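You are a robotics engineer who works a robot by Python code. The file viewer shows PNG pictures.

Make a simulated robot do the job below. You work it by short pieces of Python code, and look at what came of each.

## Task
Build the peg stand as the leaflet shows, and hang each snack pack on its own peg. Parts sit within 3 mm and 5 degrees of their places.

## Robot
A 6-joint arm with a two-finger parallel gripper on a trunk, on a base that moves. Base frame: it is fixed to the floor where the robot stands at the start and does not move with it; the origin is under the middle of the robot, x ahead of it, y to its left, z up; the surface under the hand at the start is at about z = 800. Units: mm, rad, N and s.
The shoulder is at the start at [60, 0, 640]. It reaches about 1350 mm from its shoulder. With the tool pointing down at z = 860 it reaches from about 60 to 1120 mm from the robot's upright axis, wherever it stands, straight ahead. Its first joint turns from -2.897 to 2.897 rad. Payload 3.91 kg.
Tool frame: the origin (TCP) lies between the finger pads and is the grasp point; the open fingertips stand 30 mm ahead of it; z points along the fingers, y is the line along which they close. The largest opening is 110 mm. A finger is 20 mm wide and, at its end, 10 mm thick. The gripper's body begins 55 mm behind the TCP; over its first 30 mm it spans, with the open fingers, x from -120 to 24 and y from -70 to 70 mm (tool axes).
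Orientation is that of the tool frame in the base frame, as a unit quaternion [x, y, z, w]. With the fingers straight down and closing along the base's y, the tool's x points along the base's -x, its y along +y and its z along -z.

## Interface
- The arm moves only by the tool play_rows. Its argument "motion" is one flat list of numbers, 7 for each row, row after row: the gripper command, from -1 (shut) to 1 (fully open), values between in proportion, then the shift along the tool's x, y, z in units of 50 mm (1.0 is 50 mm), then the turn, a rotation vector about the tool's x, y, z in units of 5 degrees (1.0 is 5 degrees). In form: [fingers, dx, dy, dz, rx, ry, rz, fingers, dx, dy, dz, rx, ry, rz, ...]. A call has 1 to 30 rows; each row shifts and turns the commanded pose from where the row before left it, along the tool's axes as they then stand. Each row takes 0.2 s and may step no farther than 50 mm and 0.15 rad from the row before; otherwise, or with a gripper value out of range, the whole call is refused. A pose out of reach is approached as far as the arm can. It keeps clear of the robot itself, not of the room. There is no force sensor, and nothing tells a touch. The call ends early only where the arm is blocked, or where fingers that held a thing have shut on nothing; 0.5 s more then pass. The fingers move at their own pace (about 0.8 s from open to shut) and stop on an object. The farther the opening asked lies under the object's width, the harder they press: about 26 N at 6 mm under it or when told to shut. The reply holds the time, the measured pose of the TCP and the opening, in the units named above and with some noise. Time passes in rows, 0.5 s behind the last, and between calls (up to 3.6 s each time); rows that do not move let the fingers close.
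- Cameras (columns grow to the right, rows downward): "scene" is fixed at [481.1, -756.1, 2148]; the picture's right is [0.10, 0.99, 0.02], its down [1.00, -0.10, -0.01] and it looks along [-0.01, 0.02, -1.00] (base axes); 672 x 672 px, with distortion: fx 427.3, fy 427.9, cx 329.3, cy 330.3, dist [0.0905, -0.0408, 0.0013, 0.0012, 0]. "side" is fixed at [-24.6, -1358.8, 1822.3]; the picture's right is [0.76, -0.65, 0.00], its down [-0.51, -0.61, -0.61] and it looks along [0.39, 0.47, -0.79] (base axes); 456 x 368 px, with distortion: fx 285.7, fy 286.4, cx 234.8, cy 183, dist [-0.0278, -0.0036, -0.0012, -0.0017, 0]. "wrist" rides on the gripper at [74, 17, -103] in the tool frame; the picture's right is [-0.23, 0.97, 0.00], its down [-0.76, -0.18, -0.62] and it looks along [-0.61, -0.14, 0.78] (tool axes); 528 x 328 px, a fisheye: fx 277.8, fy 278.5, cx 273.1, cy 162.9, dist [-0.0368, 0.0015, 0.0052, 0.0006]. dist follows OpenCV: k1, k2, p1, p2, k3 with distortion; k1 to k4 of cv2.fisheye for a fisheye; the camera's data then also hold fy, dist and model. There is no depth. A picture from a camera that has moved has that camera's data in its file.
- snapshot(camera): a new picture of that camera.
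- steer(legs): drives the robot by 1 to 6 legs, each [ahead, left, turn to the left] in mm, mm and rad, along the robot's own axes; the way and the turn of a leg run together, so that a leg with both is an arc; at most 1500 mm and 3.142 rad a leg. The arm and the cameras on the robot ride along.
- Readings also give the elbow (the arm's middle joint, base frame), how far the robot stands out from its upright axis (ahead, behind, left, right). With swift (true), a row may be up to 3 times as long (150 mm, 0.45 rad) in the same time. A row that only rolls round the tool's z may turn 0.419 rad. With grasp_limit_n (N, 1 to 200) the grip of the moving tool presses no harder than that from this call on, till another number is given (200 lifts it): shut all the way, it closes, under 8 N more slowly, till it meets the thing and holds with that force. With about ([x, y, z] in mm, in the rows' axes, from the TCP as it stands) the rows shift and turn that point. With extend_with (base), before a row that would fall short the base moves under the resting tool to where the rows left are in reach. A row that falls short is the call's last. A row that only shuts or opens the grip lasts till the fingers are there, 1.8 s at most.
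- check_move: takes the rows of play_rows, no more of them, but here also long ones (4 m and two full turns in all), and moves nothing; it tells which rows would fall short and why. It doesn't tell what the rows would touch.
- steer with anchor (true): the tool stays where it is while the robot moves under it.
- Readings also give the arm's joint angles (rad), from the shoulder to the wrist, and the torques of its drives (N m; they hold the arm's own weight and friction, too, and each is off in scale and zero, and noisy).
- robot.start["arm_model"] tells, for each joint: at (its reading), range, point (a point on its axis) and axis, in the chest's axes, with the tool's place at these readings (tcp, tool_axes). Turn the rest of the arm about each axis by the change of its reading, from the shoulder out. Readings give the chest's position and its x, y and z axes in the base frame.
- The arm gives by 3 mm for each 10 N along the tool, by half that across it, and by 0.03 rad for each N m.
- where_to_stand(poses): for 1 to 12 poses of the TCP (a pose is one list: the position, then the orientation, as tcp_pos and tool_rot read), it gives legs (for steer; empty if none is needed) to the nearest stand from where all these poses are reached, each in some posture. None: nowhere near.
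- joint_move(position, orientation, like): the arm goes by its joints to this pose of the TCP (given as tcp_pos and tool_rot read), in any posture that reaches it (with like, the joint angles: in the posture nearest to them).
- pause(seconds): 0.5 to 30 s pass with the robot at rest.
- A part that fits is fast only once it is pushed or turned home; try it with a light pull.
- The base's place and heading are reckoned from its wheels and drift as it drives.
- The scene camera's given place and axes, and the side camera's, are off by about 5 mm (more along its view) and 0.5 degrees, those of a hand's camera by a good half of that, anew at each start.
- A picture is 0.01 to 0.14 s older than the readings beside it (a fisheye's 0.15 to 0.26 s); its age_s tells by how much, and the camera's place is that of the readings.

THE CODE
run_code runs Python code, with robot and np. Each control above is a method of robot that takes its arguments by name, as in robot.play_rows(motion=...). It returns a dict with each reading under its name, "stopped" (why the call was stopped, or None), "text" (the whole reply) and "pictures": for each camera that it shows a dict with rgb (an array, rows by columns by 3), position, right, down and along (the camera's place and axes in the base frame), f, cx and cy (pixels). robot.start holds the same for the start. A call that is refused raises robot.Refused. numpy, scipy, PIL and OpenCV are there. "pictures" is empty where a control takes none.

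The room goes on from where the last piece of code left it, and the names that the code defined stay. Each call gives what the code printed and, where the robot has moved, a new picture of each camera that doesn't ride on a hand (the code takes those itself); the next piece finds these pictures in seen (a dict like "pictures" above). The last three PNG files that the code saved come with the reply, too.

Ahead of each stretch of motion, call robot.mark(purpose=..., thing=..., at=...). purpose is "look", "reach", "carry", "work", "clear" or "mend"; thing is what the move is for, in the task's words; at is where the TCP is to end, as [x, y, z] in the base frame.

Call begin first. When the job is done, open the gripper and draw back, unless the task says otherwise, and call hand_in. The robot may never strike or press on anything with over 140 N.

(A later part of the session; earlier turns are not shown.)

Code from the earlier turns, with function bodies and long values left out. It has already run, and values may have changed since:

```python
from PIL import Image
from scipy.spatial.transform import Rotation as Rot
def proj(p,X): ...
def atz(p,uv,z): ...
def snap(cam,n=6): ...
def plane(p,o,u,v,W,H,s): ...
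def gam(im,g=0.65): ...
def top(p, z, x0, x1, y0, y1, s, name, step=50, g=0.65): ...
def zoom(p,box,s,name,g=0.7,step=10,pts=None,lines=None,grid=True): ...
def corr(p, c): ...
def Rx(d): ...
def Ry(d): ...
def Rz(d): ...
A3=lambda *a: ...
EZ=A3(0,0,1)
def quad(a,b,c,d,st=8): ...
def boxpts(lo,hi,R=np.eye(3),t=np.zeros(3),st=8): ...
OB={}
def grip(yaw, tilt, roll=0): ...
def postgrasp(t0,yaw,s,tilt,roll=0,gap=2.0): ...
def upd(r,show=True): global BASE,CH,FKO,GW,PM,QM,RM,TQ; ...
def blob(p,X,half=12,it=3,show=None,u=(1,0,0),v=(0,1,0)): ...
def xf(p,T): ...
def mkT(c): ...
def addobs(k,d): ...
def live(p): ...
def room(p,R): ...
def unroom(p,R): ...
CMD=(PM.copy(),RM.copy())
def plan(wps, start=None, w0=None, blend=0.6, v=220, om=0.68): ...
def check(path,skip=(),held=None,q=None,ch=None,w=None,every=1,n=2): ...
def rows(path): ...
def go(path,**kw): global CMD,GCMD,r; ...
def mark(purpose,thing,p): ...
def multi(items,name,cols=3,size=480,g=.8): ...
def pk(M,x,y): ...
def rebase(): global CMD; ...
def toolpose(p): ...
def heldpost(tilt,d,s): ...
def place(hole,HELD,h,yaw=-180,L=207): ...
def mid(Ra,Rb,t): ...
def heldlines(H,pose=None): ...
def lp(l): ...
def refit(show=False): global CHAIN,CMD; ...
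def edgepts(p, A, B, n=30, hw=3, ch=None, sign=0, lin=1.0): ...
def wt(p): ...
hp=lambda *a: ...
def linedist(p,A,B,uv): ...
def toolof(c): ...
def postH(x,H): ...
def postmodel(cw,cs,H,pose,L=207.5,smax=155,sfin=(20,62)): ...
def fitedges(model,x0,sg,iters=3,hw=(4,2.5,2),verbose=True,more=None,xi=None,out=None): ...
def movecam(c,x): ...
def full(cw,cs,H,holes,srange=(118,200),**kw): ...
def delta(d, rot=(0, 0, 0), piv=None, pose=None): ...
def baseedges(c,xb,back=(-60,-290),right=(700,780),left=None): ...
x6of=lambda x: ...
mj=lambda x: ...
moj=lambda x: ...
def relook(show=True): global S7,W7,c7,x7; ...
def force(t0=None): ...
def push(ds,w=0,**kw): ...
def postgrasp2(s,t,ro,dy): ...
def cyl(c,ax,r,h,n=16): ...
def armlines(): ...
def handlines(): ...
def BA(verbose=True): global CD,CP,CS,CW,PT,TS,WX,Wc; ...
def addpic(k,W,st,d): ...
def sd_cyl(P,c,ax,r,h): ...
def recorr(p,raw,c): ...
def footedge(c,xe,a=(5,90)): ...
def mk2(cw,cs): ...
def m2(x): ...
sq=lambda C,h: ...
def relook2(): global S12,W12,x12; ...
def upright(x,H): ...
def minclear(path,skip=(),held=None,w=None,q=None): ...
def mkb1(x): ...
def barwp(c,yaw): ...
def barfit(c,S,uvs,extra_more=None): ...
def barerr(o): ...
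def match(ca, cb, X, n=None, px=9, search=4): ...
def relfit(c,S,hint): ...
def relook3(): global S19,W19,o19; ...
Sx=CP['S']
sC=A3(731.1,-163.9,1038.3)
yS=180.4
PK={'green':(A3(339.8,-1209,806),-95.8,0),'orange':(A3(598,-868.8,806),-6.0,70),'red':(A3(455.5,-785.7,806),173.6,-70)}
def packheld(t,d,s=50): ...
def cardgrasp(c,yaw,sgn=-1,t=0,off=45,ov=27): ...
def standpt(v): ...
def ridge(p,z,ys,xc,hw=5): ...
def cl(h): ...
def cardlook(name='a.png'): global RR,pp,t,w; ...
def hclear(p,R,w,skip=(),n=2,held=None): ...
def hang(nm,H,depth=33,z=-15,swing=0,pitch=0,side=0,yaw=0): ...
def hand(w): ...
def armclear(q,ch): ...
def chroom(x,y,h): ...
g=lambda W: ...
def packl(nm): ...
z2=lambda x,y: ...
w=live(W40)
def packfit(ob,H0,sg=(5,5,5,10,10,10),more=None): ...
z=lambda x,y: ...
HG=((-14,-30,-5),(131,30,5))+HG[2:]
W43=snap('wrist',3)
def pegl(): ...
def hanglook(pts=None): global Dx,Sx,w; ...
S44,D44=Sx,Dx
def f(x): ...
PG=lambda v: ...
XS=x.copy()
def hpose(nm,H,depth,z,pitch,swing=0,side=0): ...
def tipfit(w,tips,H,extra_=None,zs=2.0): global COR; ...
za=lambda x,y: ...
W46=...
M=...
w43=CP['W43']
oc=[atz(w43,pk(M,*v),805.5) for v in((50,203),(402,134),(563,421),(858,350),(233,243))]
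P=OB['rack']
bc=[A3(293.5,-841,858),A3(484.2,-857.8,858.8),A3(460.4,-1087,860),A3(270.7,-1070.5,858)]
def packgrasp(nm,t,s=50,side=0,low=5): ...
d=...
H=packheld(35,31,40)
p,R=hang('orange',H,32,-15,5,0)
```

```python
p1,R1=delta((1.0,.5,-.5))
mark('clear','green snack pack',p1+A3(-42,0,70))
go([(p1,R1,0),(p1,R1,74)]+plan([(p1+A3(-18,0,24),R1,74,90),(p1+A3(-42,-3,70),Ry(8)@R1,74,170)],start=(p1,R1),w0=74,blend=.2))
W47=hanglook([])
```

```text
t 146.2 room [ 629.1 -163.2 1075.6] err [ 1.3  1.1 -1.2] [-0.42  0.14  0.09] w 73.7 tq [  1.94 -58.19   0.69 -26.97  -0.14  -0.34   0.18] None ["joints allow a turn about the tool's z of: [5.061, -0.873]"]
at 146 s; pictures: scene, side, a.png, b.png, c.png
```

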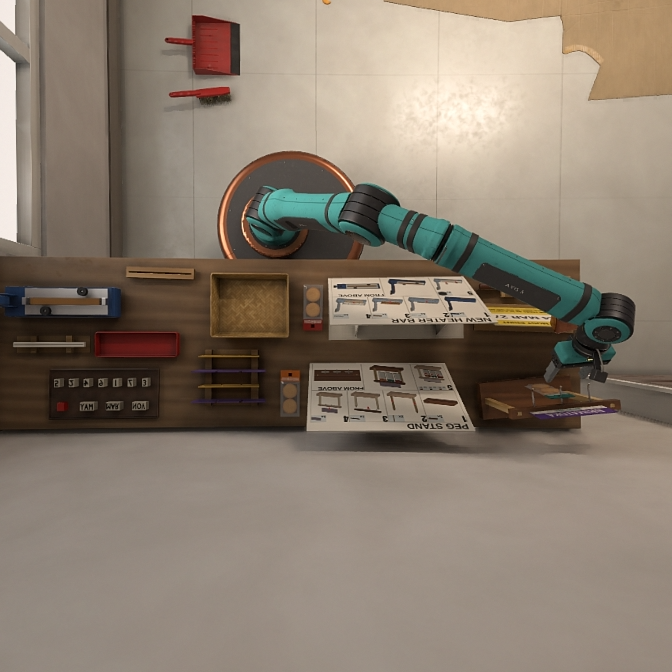

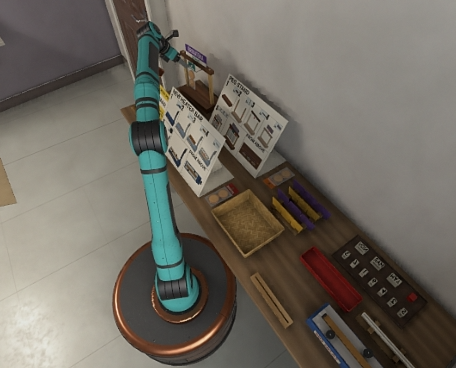

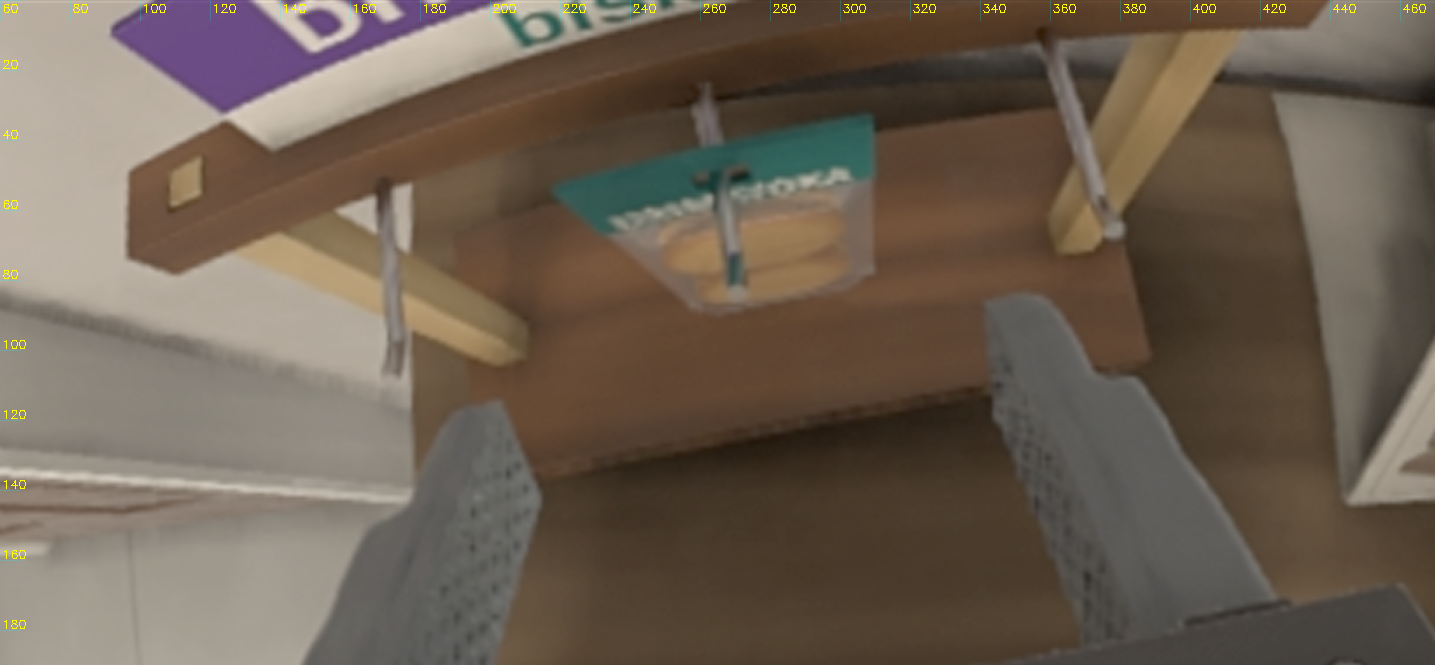

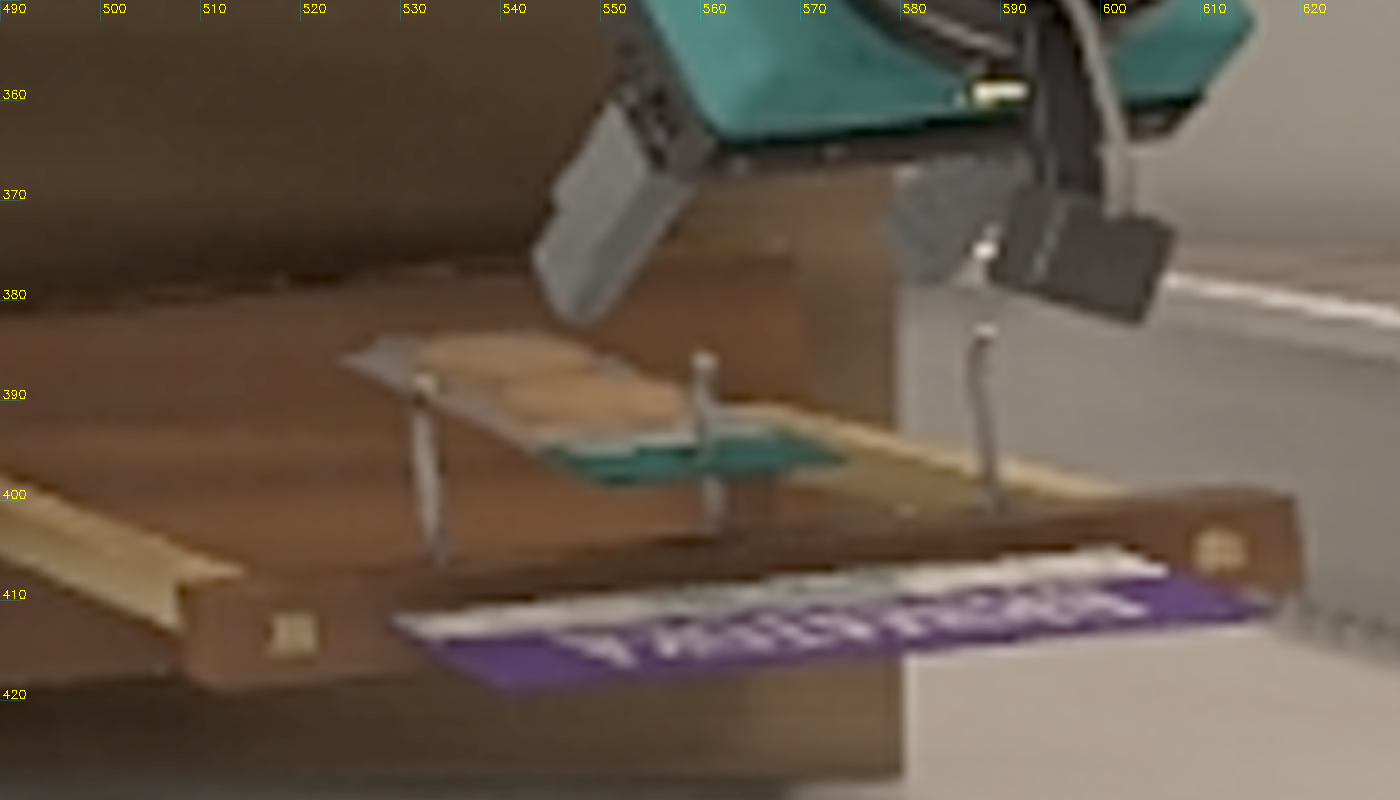

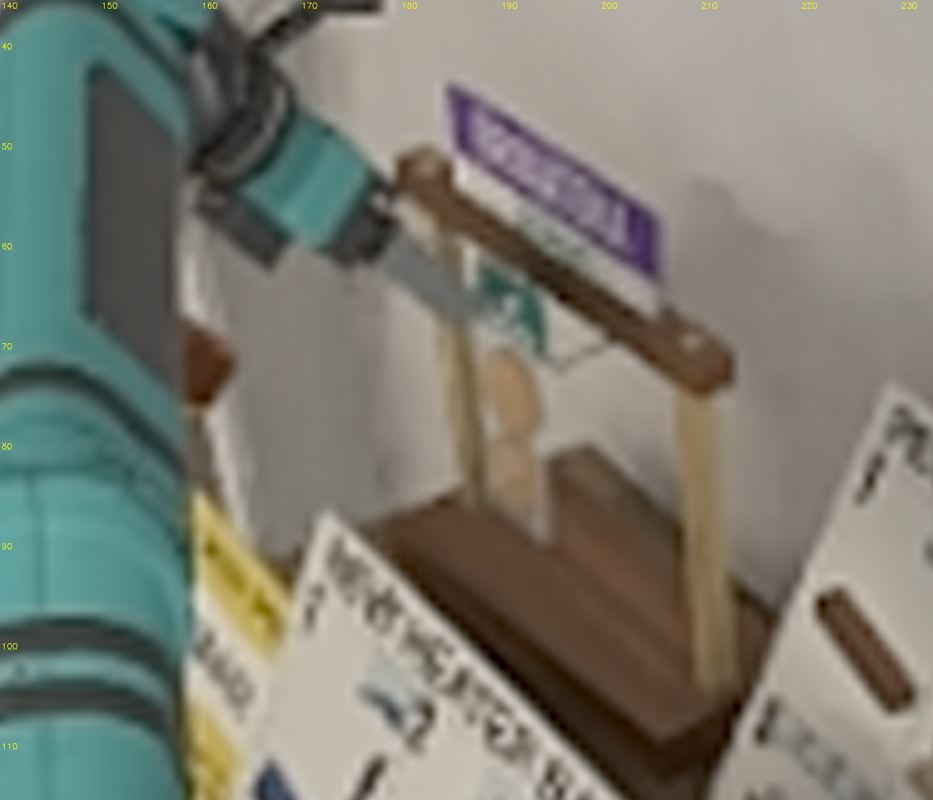

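```python
OB['greenS']=boxpts((27,-30,-147),(37,30,-2),Rz(yS),sC,5)
TP,SP=32,34
pO,RO,dO=packgrasp('orange',TP,SP,-3);print(pO,dO)
path=plan([(A3(615,-270,1125),grip(155,-25),74),(A3(600,-520,1130),grip(95,-8),74),(A3(595,-760,1090),grip(40,10),74),(pO+A3(-6,-12,150),grip(0,26),74),(pO+A3(0,-2,32),RO,74,170)],blend=.4,om=.725,v=235)
print(len(path));q=check(path+[(pO,RO,72)],every=3)
```

```text
[ 615.7  -874.06  830.74] 30.35280150228279
29
0 [ 627. -173. 1081.] [-2.55  0.49  0.    0.97 -0.55  1.35 -2.07] dq0.03   [(42.6, 'f1', 'bar'), (48.0, 'f2', 'greenS')]
3 [ 617. -256. 1117.] [-2.49  0.45  0.    0.93 -0.45  1.62 -1.87] dq0.09   [(54.1, 'upper', 'tedge'), (69.5, 'f2', 'bar')]
6 [ 610. -353. 1127.] [-2.4   0.35  0.    1.05 -0.34  1.72 -1.55] dq0.11   [(59.6, 'upper', 'tedge'), (70.6, 'copper', 'heater')]
9 [ 604. -452. 1129.] [-2.28  0.24  0.    1.18 -0.22  1.75 -1.25] dq0.10   [(67.3, 'upper', 'tedge'), (79.9, 'f1', 'heater')]
12 [ 599. -551. 1125.] [-2.13  0.13  0.    1.33 -0.09  1.72 -0.96] dq0.09   [(78.4, 'f1', 'heater'), (78.4, 'upper', 'tedge')]
15 [ 597. -653. 1108.] [-1.96  0.01  0.    1.5  -0.    1.58 -0.71] dq0.08   [(80.8, 'f1', 'heater'), (86.2, 'f2', 'pegleaf')]
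18 [ 596. -752. 1088.] [-1.78 -0.09  0.    1.65  0.08  1.43 -0.5 ] dq0.07   [(63.4, 'copper', 'wall'), (71.8, 'f2', 'pegleaf')]
21 [ 603. -828. 1031.] [-1.65 -0.16  0.    1.83  0.06  1.15 -0.24] dq0.10   [(38.4, 'lens', 'pegleaf'), (38.4, 'lens', 'pegside')]
24 [ 611. -883.  961.] [-1.58 -0.19  0.    2.01 -0.02  0.85  0.05] dq0.10   [(24.8, 'f1', 'pegside'), (24.9, 'f1', 'pegleaf')]
27 [ 615. -877.  872.] [-1.61 -0.16  0.    2.17 -0.14  0.59  0.26] dq0.07   [(11.1, 'g2', 'rack'), (13.0, 'g1', 'pegleaf')]
28 [ 616. -876.  863.] [-1.62 -0.16  0.    2.18 -0.16  0.57  0.28] dq0.03   [(11.6, 'g2', 'rack'), (12.1, 'g1', 'pegleaf')]
29 [ 616. -874.  831.] [-1.62 -0.13  0.    2.22 -0.18  0.5   0.31] dq0.06   [(5.9, 'body', 'pegside'), (6.2, 'body', 'pegleaf')]
at 146 s; pictures: none, as the robot has not moved
```

```python
path=plan([(A3(615,-270,1125),grip(155,-25),74),(A3(600,-520,1130),grip(95,-8),74),(A3(595,-760,1090),grip(40,10),74),(pO+A3(-8,-9,150),grip(-2,27),73),(pO+A3(0,0,32),RO,72,170)],blend=.4,om=.725,v=235)
print(len(path),minclear(path));assert len(path)<=29 and minclear(path)[0]>9
mark('reach','orange snack pack',pO)
go(path+[path[-1]]);TQ0=TQ.copy()
def picklook(nm):
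    global w,Sx,Dx
    W=snap('wrist');w=live(W);Sx=corr(snap('scene',6),CS);Dx=corr(snap('side',6),CD)
    zoom(w,(140,0,420,160),5,'a.png',step=20,grid=False)
    zoom(w,(0,0,528,230),2.7,'b.png',step=50,grid=False,lines=packl(nm)+[(PT['PLbr'],PT['PLtr']),(PT['HLbr'],PT['HLtr']),(bc[0],bc[1])][(0 if nm=='orange' else 1):(1 if nm=='orange' else 3)],pts=[PT['pur1']] if nm=='orange' else [])
    c=proj(Sx,room(PM,RM)[0]).round();a=zoom(Sx,(c[0]-60,c[1]-60,c[0]+60,c[1]+60),6,None,step=20,grid=False)
    c=proj(Dx,room(PM,RM)[0]).round();b=zoom(Dx,(c[0]-45,c[1]-55,c[0]+45,c[1]+35),8,None,step=20,grid=False)
    Image.fromarray(np.hstack([a,b])).save('c.png');return W
W48=picklook('orange')
```

```text
29 (11.1, 'g1', 'pegleaf')
t 153.2 room [ 616.8 -875.3  863. ] err [ 1.1 -1.3  0.3] [ 0.24  0.25 -0.12] w 71.2 tq [  1.81 -15.3    0.6  -26.65   0.28  -0.7    0.15] None ["joints allow a turn about the tool's z of: [2.618, -3.316]"]
at 153 s; pictures: scene, side, a.png, b.png, c.png
```

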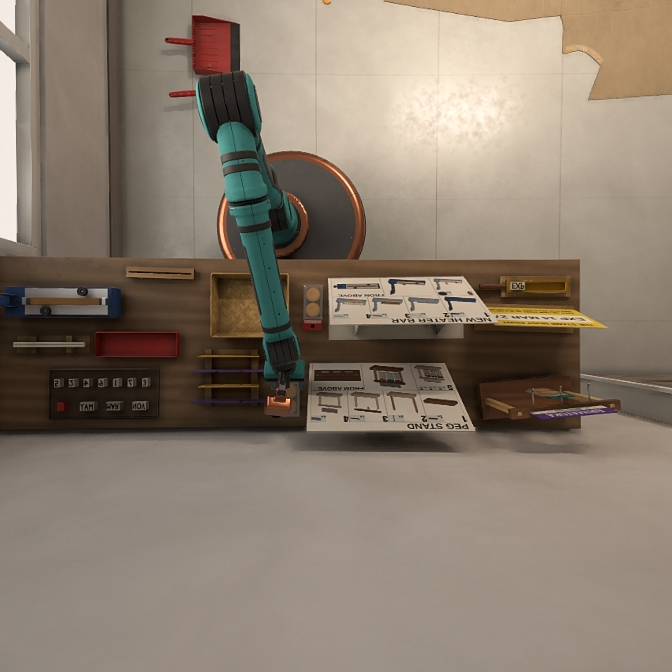

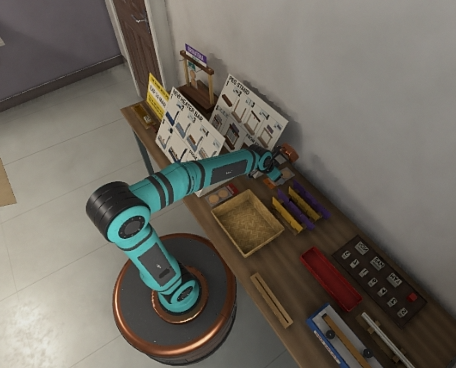

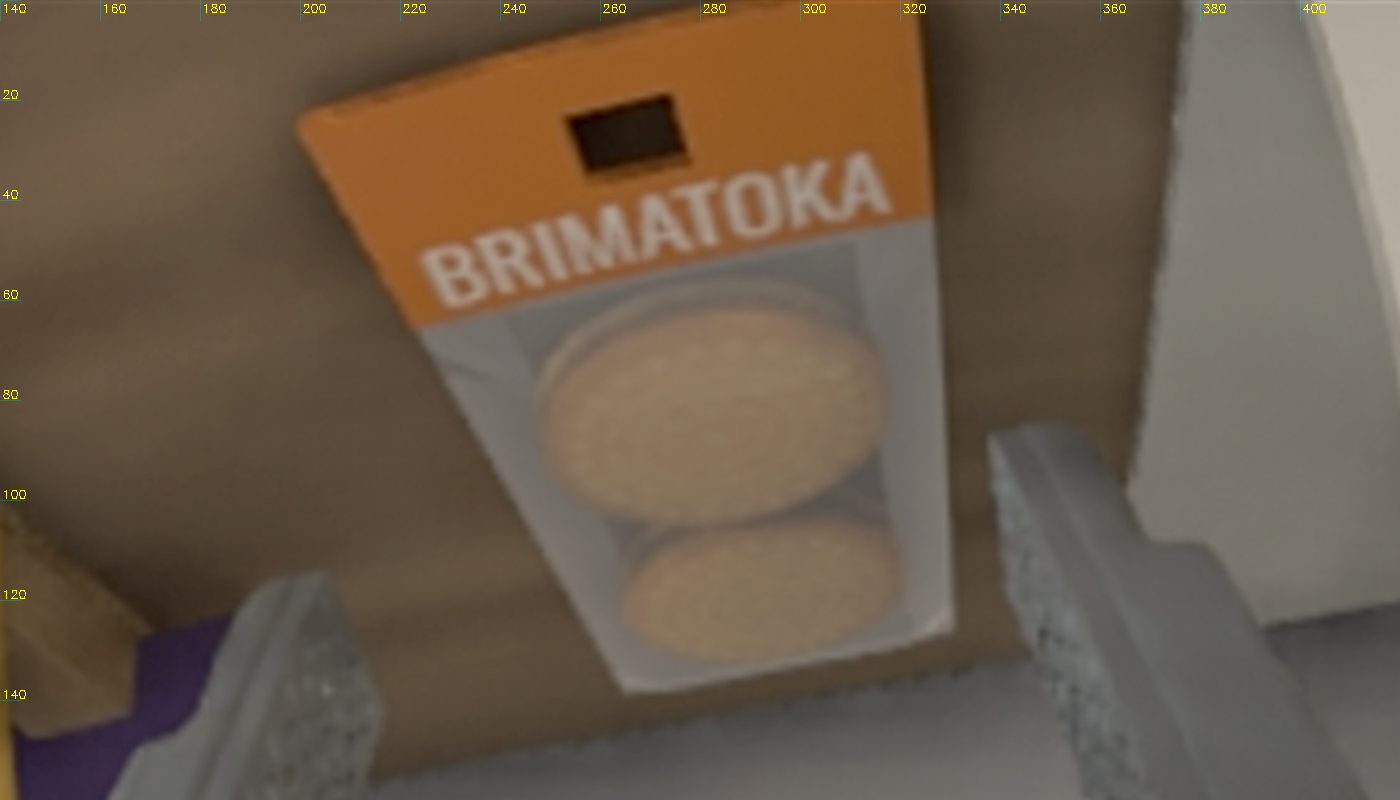

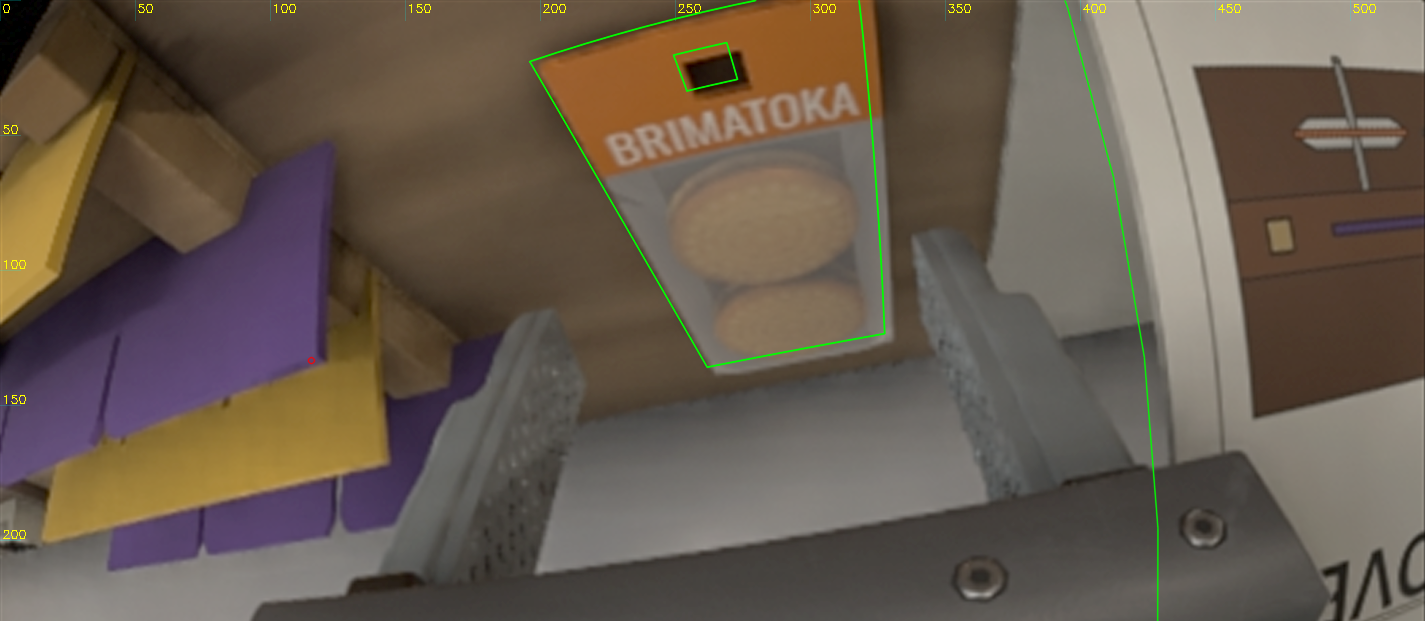

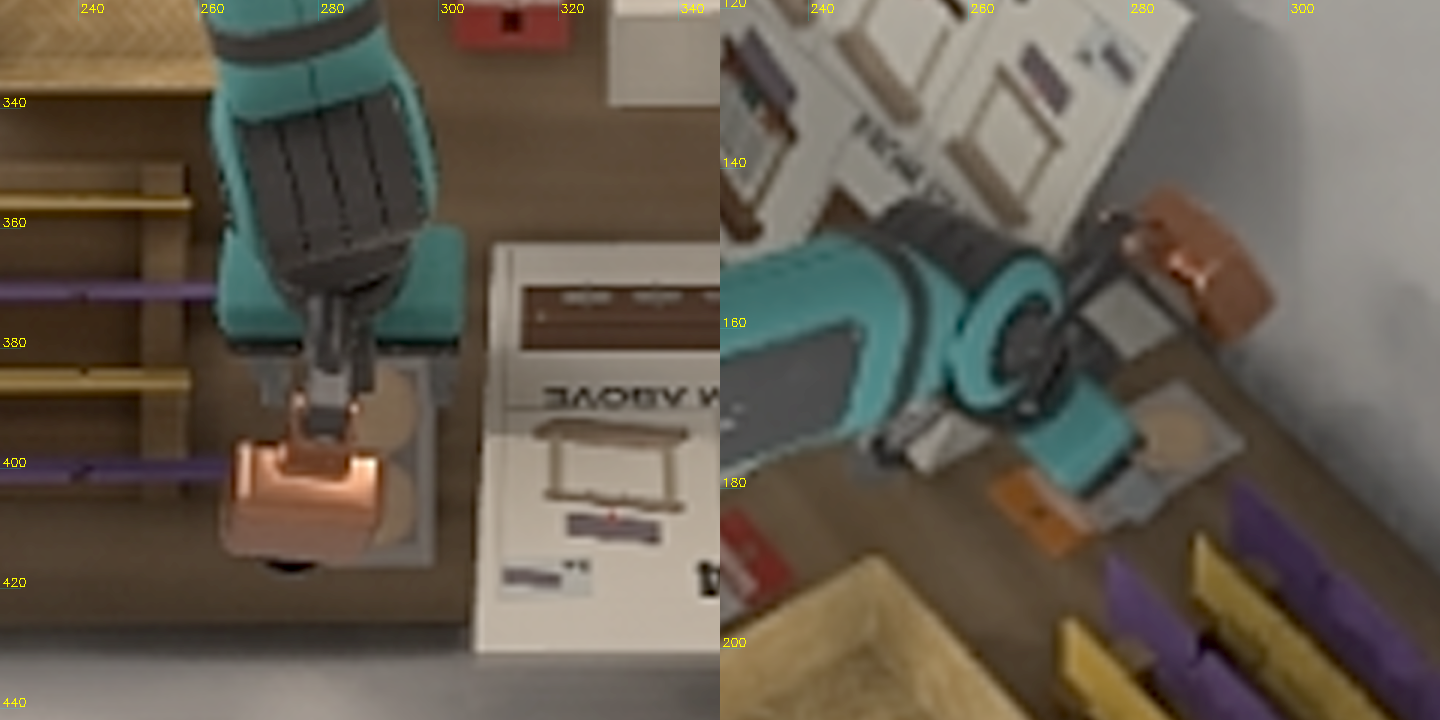

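```python
z=lambda x,y:(140+x/5,y/5)
def packloc(nm,W,ob):
    pp,RR=toolof(live(W));h,yaw,_=PK[nm]
    H=packfit(ob,((0,),(0,),RR.T@Rz(yaw),RR.T@(h-pp)),(5,5,1,.25,.25,2))
    h2=pp+RR@H[3];Rp=RR@H[2];y2=np.degrees(np.arctan2(Rp[1,0],Rp[0,0]));print('live hole',h2,h2-h,y2)
    return h2-h,y2-yaw,pp,RR
o48={k:z(*v) for k,v in {'TL':(296,129),'hTL':(564,119),'hTR':(673,93),'hBR':(694,163),'hBL':(591,189),'ML':(416,329),'MR':(934,218),'FR':(954,627),'FL':(625,693)}.items()}
dh,dy,pp,RR=packloc('orange',W48,o48)
a,b,c=PT['PLtl']+dh,PT['PLtr']+dh,PT['PLbl']+dh;u=(b-a)/np.linalg.norm(b-a);v=(c-a)-((c-a)@u)*u;v/=np.linalg.norm(v)
Image.fromarray(gam(plane(w,a+355*u+200*v,u,v,70,70,12),.7)).save('a.png')
```

```text
d [ 0.45  2.    2.28 -0.04  0.39  0.19] sd [0.35 0.1  0.38 0.19 0.14 0.11] res [ 0.5  0.2  0.6 -0.  -0.4  0.3 -0.8 -0.1  0.1 -0.8 -0.2  0.1 -0.  -0.3 -0.3  0.7  0.4 -0.1] 
hole in tool [46.33  6.1  39.  ] tip corner in pack [25.84 -6.36 27.03]
live hole [ 598.86 -867.26  807.28] [0.66 1.94 2.28] -5.810084872445167
at 153 s; pictures: a.png
```

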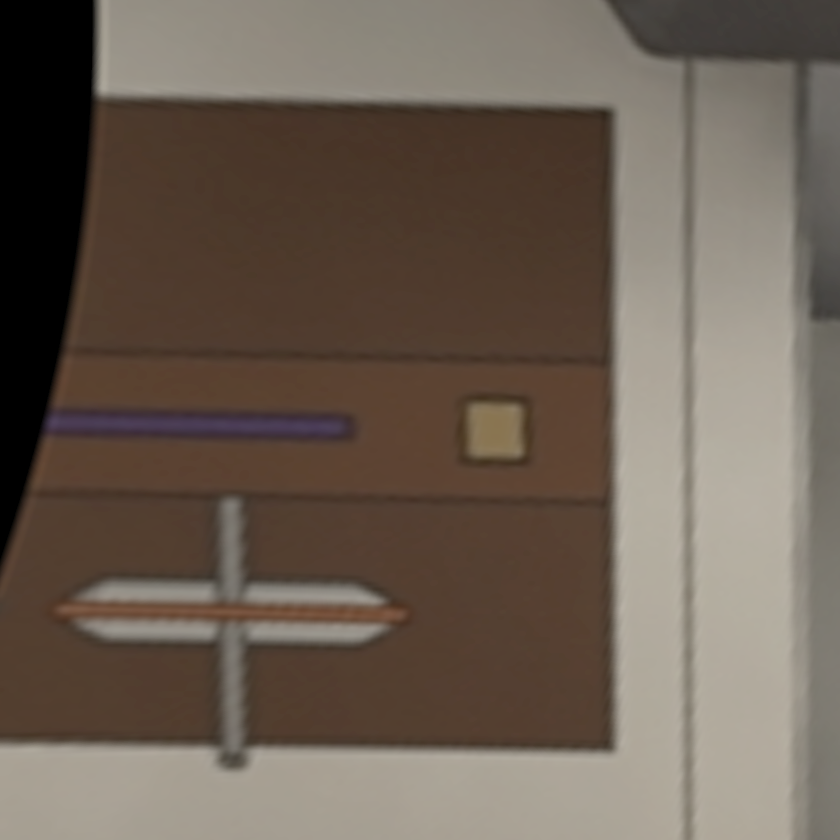

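```python
Rt=Rz(dy)@RO
p1,R1=delta(pO+dh+.4*EZ-pp,np.degrees(Rot.from_matrix(Rt@RR.T).as_rotvec())*.7);print(p1-room(*CMD)[0])
mark('reach','orange snack pack',p1)
path=plan([(p1+8*EZ,R1,72,60),(p1,R1,72,22)],blend=.2)
go(path+[path[-1]]);print(force())
W49=picklook('orange')
```

```text
[ -0.38   3.39 -31.46]
t 154.7 room [ 615.8 -872.2  832.1] err [ 0.5 -1.5  0.9] [ 0.3   0.27 -0.5 ] w 71.2 tq [  1.63 -17.4    0.85 -24.95   0.36  -0.55   0.14] None ["joints allow a turn about the tool's z of: [2.618, -3.316]"]
[ 4.   -0.34 -1.11]
at 155 s; pictures: scene, side, a.png, b.png, c.png
```

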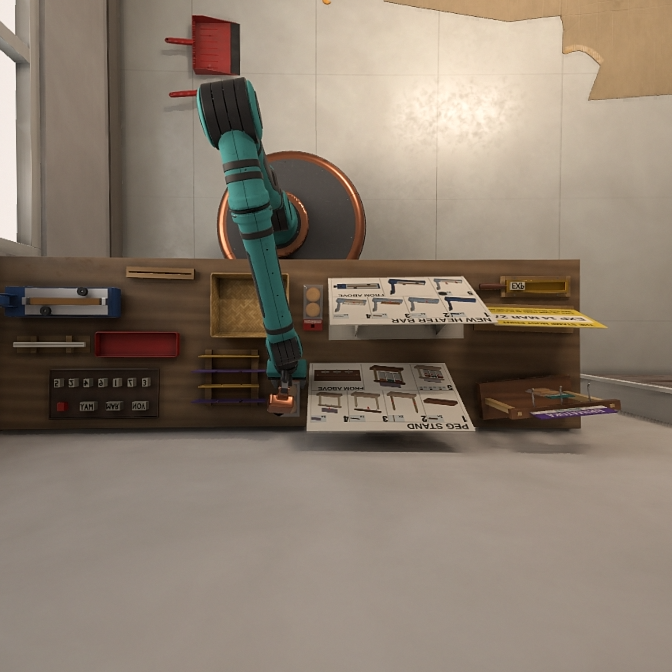

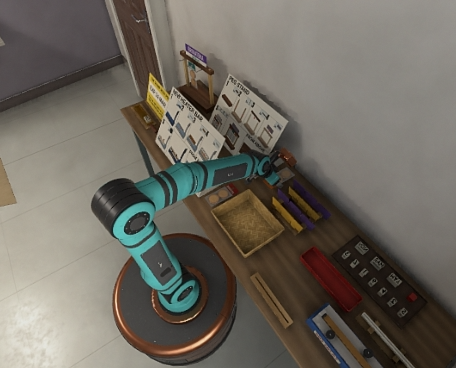

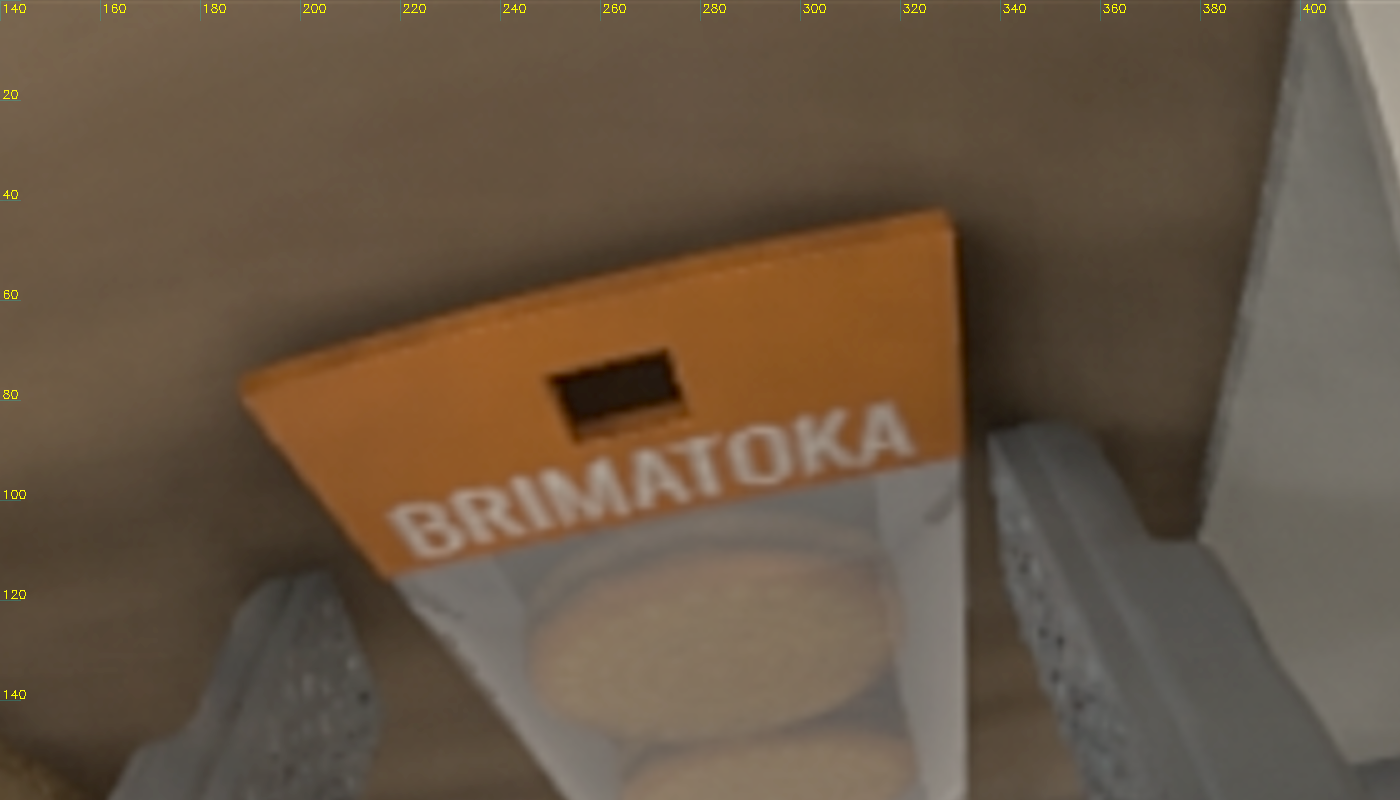

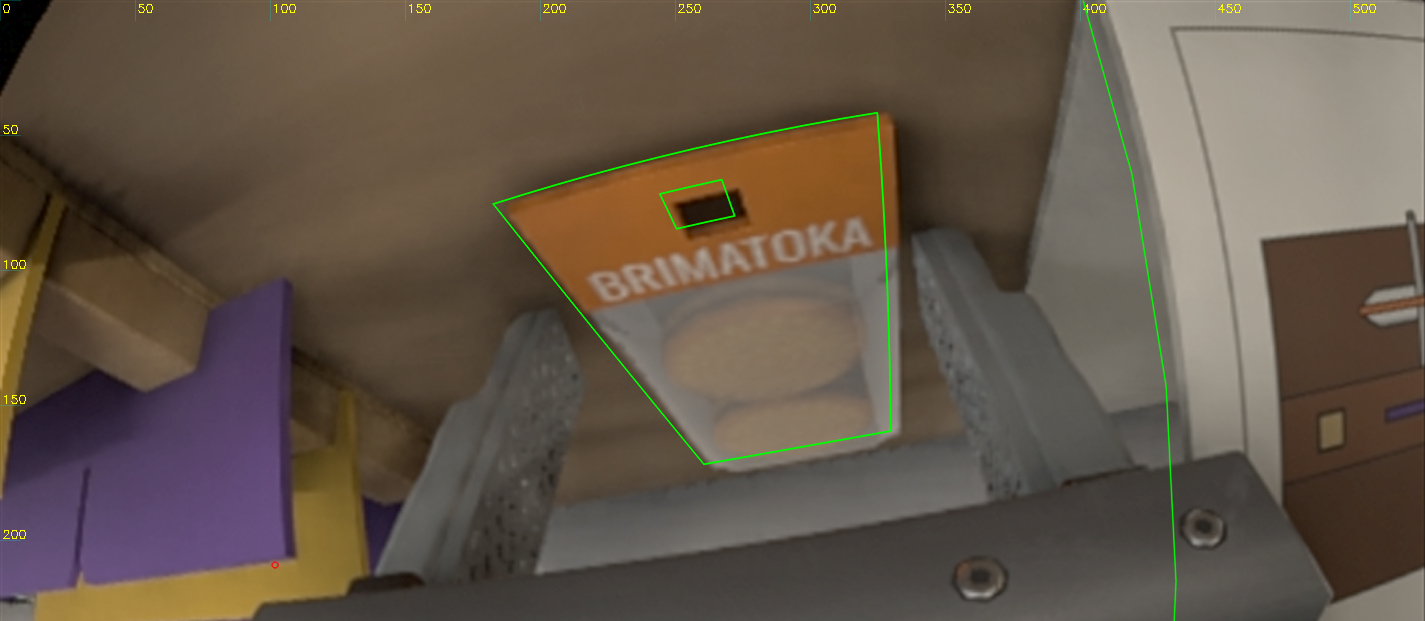

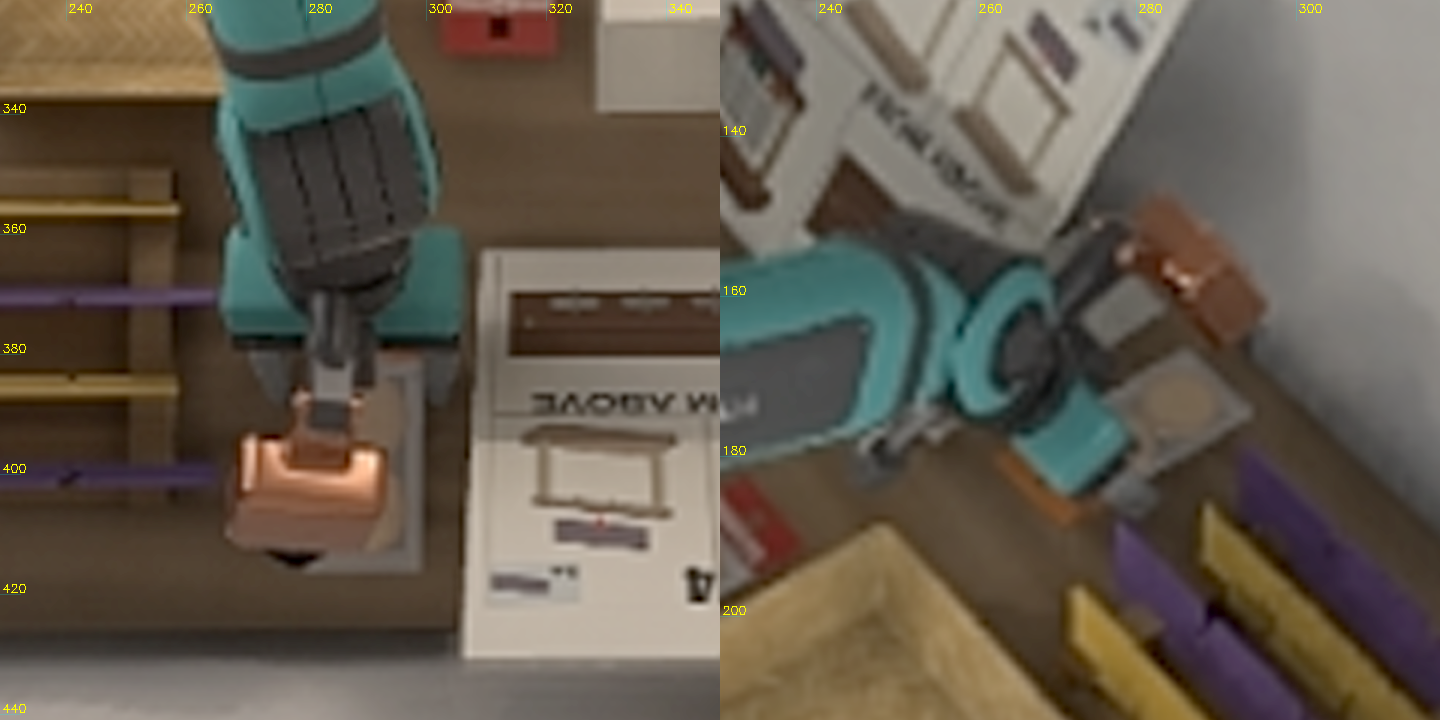

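```python
o49={k:z(*v) for k,v in {'TL':(240,399),'TR':(954,228),'hTL':(546,376),'hTR':(669,348),'hBR':(692,420),'hBL':(577,447),'ML':(387,581),'MR':(963,458)}.items()}
dh,dy,pp,RR=packloc('orange',W49,o49)
```

```text
d [ 1.31  2.09  1.15 -0.18 -0.1   0.46] sd [0.28 0.07 0.22 0.19 0.21 0.24] res [-0.1 -0.2 -0.   0.   0.4  0.6 -0.3  0.7 -0.4 -0.5  0.2 -0.9 -0.1 -0.1  0.3  0.1] 
hole in tool [28.67  1.83 12.15] tip corner in pack [25.25 -2.05 -5.36]
live hole [ 599.72 -867.26  806.15] [1.52 1.94 1.15] -5.535181590052473
at 155 s; pictures: none, as the robot has not moved
```

```python
go([(p1,R1,0)],grasp_limit_n=20)
W50=snap('wrist');a=zoom(wt(W50),(140,20,420,180),5,None,step=20,grid=False)
H0=packheld(TP,dO,SP)
if 54<GW<62:
    mark('carry','orange snack pack',hang('orange',H0,78,2,0,24)[0])
    go(plan([(p1+15*EZ,R1,0,60),(p1+A3(-4,0,75),R1,0,170)],blend=.4))
W51=snap('wrist');b=zoom(wt(W51),(140,20,420,180),5,None,step=20,grid=False)
Image.fromarray(np.vstack([a,b])).save('a.png')
```

```text
t 155.7 room [ 615.5 -872.1  832.1] err [ 0.2 -1.4  0.9] [-0.11  0.3   0.1 ] w 59.2 tq [  1.73 -16.28   0.7  -25.36   0.41  -0.6    0.16] None ["joints allow a turn about the tool's z of: [2.618, -3.316]"]
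t 157.4 room [ 613.  -871.7  906.5] err [ 1.7 -1.   0.3] [-0.    0.29  0.13] w 59.2 tq [  1.89 -14.02   0.4  -27.52   0.26  -0.68   0.18] None ["joints allow a turn about the tool's z of: [2.618, -3.316]"]
at 157 s; pictures: scene, side, a.png
```

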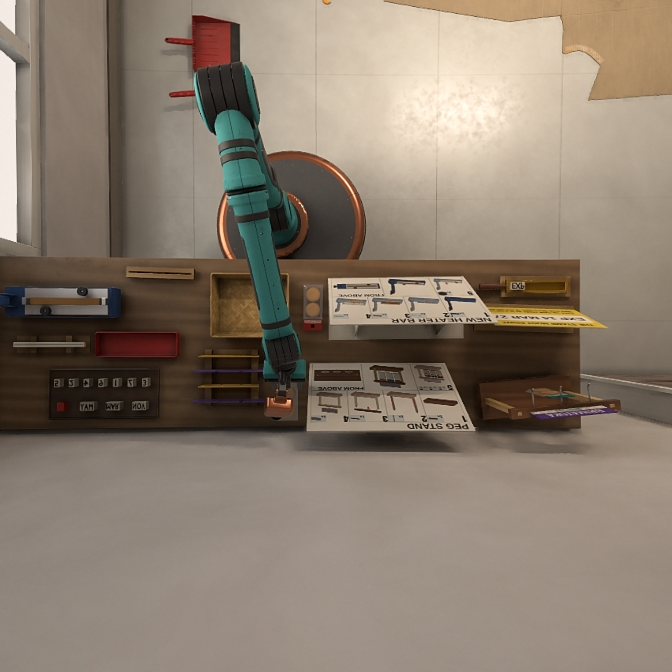

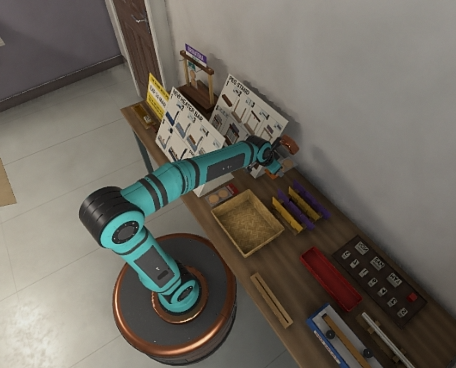

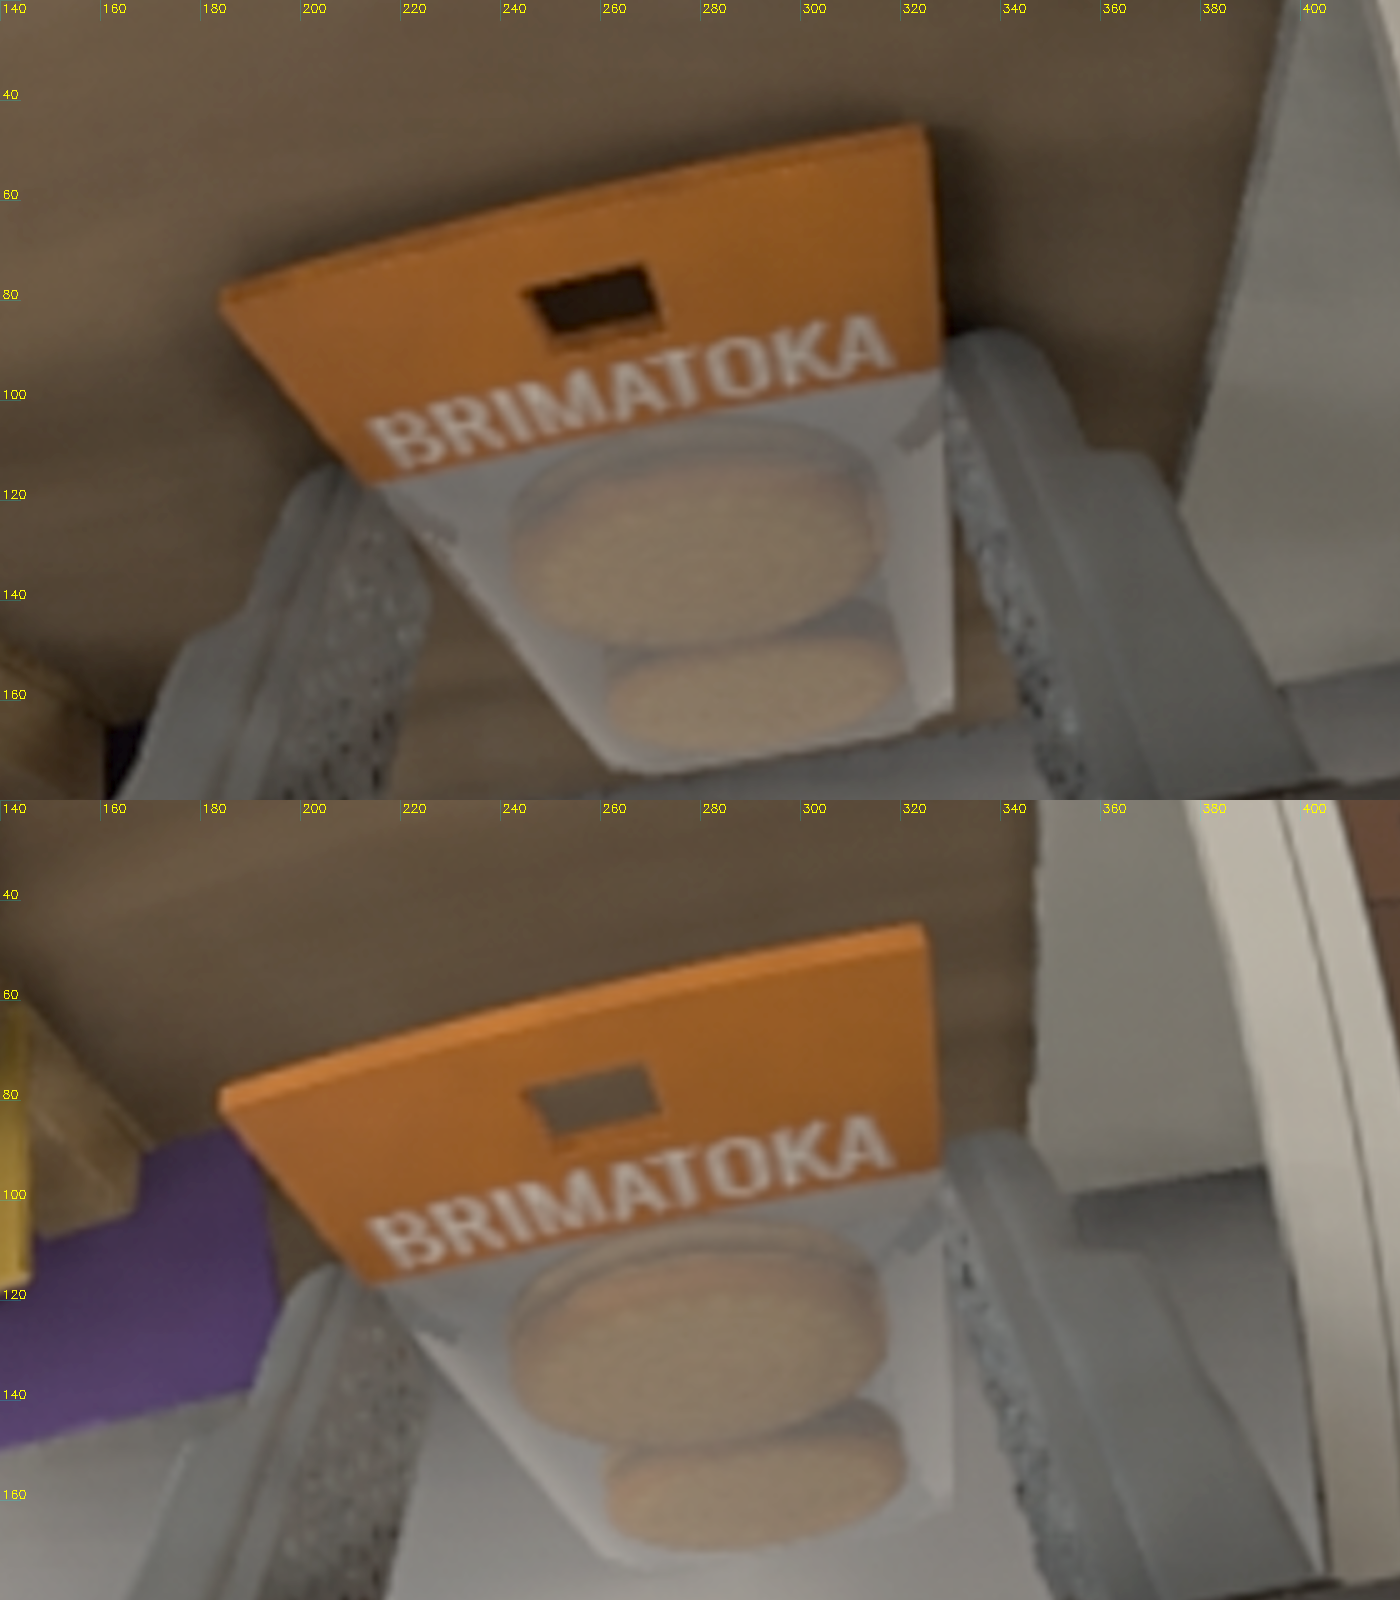

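```python
z=lambda x,y:(140+x/5,20+y/5)
o50={k:z(*v) for k,v in {'TL':(221,312),'TR':(929,143),'hTL':(521,290),'hTR':(644,261),'hBR':(667,332),'hBL':(554,358),'ML':(370,490),'MR':(940,370),'FR':(953,703),'FL':(614,765)}.items()}
HO=packfit(o50,H0,(5,5,5,.5,.5,3));HO=((-14,-30,-5),(131,30,5))+HO[2:]
COR=A3(-1.6,2.9,-.3)
SW=4
for a in [(74,-1,23),(64,-5.5,22),(57.5,-9,21),(50,-13,19),(41,-14,14),(32,-15.5,8),(32,-15.5,5)]:
    print(a,hclear(*hang('orange',HO,a[0],a[1],SW,a[2]),60,skip=('bar',),n=3))
pH,RH=hpose('orange',HO,74,-1,23,SW)
path=plan([(A3(590,-868,1000),grip(8,22),0),(A3(590,-760,1110),grip(45,5),0),(A3(600,-560,1145),grip(100,-14),0),(A3(622,-330,1140),grip(155,-26),0),(pH+A3(-3,-8,60),Rx(-3)@grip(176,-31),0),(pH,RH,0,130)],blend=.4,om=.725,v=230)
print(len(path),pH);q=check(path,held=HO,w=60,every=2)
```

```text
d [ 0.78 -0.49  0.5  -0.12  0.62  0.52] sd [0.29 0.08 0.22 0.19 0.12 0.1 ] res [-0.3  0.2 -0.3  0.2  0.6  0.6 -0.2  0.9 -0.1 -0.6  0.3 -0.8 -0.3 -0.5  0.4 -0.6 -0.   0.4 -0.1  0.2] 
hole in tool [27.91 -0.49 12.32] tip corner in pack [24.61  0.27 -5.23]
(74, -1, 23) [(23.8, 'lens', 'yellow'), (41.7, 'f2', 'greenS'), (49.0, 'copper', 'heater')]
(64, -5.5, 22) [(20.8, 'lens', 'yellow'), (31.3, 'f2', 'greenS'), (49.7, 'copper', 'heater')]
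(57.5, -9, 21) [(17.1, 'copper', 'yellow'), (24.3, 'f2', 'greenS'), (50.1, 'copper', 'heater')]
(50, -13, 19) [(16.0, 'f2', 'greenS'), (16.4, 'copper', 'yellow'), (44.5, 'f1', 'postR')]
(41, -14, 14) [(5.2, 'f2', 'greenS'), (16.2, 'copper', 'yellow'), (33.2, 'f1', 'postR')]
(32, -15.5, 8) [(1.9, 'f2', 'greenS'), (11.6, 'copper', 'yellow'), (21.5, 'f1', 'postR')]
(32, -15.5, 5) [(1.8, 'f2', 'greenS'), (5.8, 'copper', 'yellow'), (20.2, 'f1', 'postR')]
28 [ 626.   -232.39 1031.44]
0 [ 609. -870.  918.] [-1.63 -0.19  0.    2.1  -0.12  0.71  0.22] dq0.06   [(18.4, 'g1', 'pegleaf'), (18.4, 'g1', 'pegside')]
2 [ 593. -864.  990.] [-1.61 -0.2   0.    1.95  0.03  1.   -0.09] dq0.16   [(0.9, 'held', 'pegside'), (9.6, 'held', 'pegleaf')]
3 [ 590. -849. 1019.] [-1.62 -0.19  0.    1.87  0.05  1.13 -0.2 ] dq0.13   [(-5.0, 'held', 'pegside'), (-4.9, 'held', 'pegleaf')]
4 [ 590. -827. 1042.] [-1.66 -0.16  0.    1.8   0.06  1.23 -0.29] dq0.11   [(-4.9, 'held', 'pegleaf'), (-4.8, 'held', 'pegside')]
5 [ 590. -805. 1064.] [-1.7  -0.14  0.    1.73  0.06  1.34 -0.38] dq0.11   [(-2.6, 'held', 'pegleaf'), (25.6, 'held', 'pegside')]
6 [ 590. -783. 1086.] [-1.74 -0.1   0.    1.66  0.05  1.45 -0.46] dq0.11   [(12.5, 'held', 'pegleaf'), (58.5, 'held', 'pegside')]
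8 [ 591. -733. 1115.] [-1.84 -0.04  0.    1.54  0.01  1.59 -0.62] dq0.08   [(40.9, 'held', 'pegleaf'), (77.8, 'copper', 'wall')]
10 [ 594. -677. 1125.] [-1.95  0.02  0.    1.46 -0.06  1.67 -0.79] dq0.08   [(60.6, 'held', 'pegleaf'), (89.4, 'f1', 'heater')]
12 [ 597. -620. 1134.] [-2.06  0.08  0.    1.37 -0.14  1.75 -0.96] dq0.09   [(81.5, 'held', 'pegleaf'), (83.8, 'upper', 'tedge')]
14 [ 600. -562. 1143.] [-2.16  0.15  0.    1.28 -0.22  1.8  -1.16] dq0.10   [(75.8, 'upper', 'tedge'), (79.3, 'held', 'heater')]
16 [ 606. -497. 1144.] [-2.26  0.21  0.    1.2  -0.3   1.78 -1.35] dq0.10   [(70.4, 'upper', 'tedge'), (71.6, 'held', 'heater')]
18 [ 612. -430. 1142.] [-2.34  0.27  0.    1.13 -0.37  1.73 -1.56] dq0.10   [(65.7, 'upper', 'tedge'), (71.4, 'held', 'heater')]
20 [ 619. -362. 1141.] [-2.41  0.33  0.    1.05 -0.42  1.67 -1.77] dq0.11   [(60.8, 'lens', 'heater'), (61.2, 'upper', 'tedge')]
22 [ 622. -295. 1121.] [-2.46  0.39  0.    1.02 -0.46  1.56 -1.97] dq0.10   [(49.1, 'copper', 'heater'), (58.7, 'upper', 'tedge')]
24 [ 624. -243. 1081.] [-2.51  0.42  0.    1.07 -0.5   1.41 -2.11] dq0.07   [(37.2, 'held', 'bar'), (50.6, 'copper', 'heater')]
26 [ 626. -233. 1038.] [-2.52  0.4   0.    1.17 -0.54  1.29 -2.11] dq0.05   [(18.1, 'held', 'bar'), (31.2, 'lens', 'yellow')]
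27 [ 626. -232. 1031.] [-2.52  0.4   0.    1.19 -0.54  1.27 -2.1 ] dq0.02   [(15.2, 'held', 'bar'), (23.6, 'lens', 'yellow')]
at 157 s; pictures: none, as the robot has not moved
```

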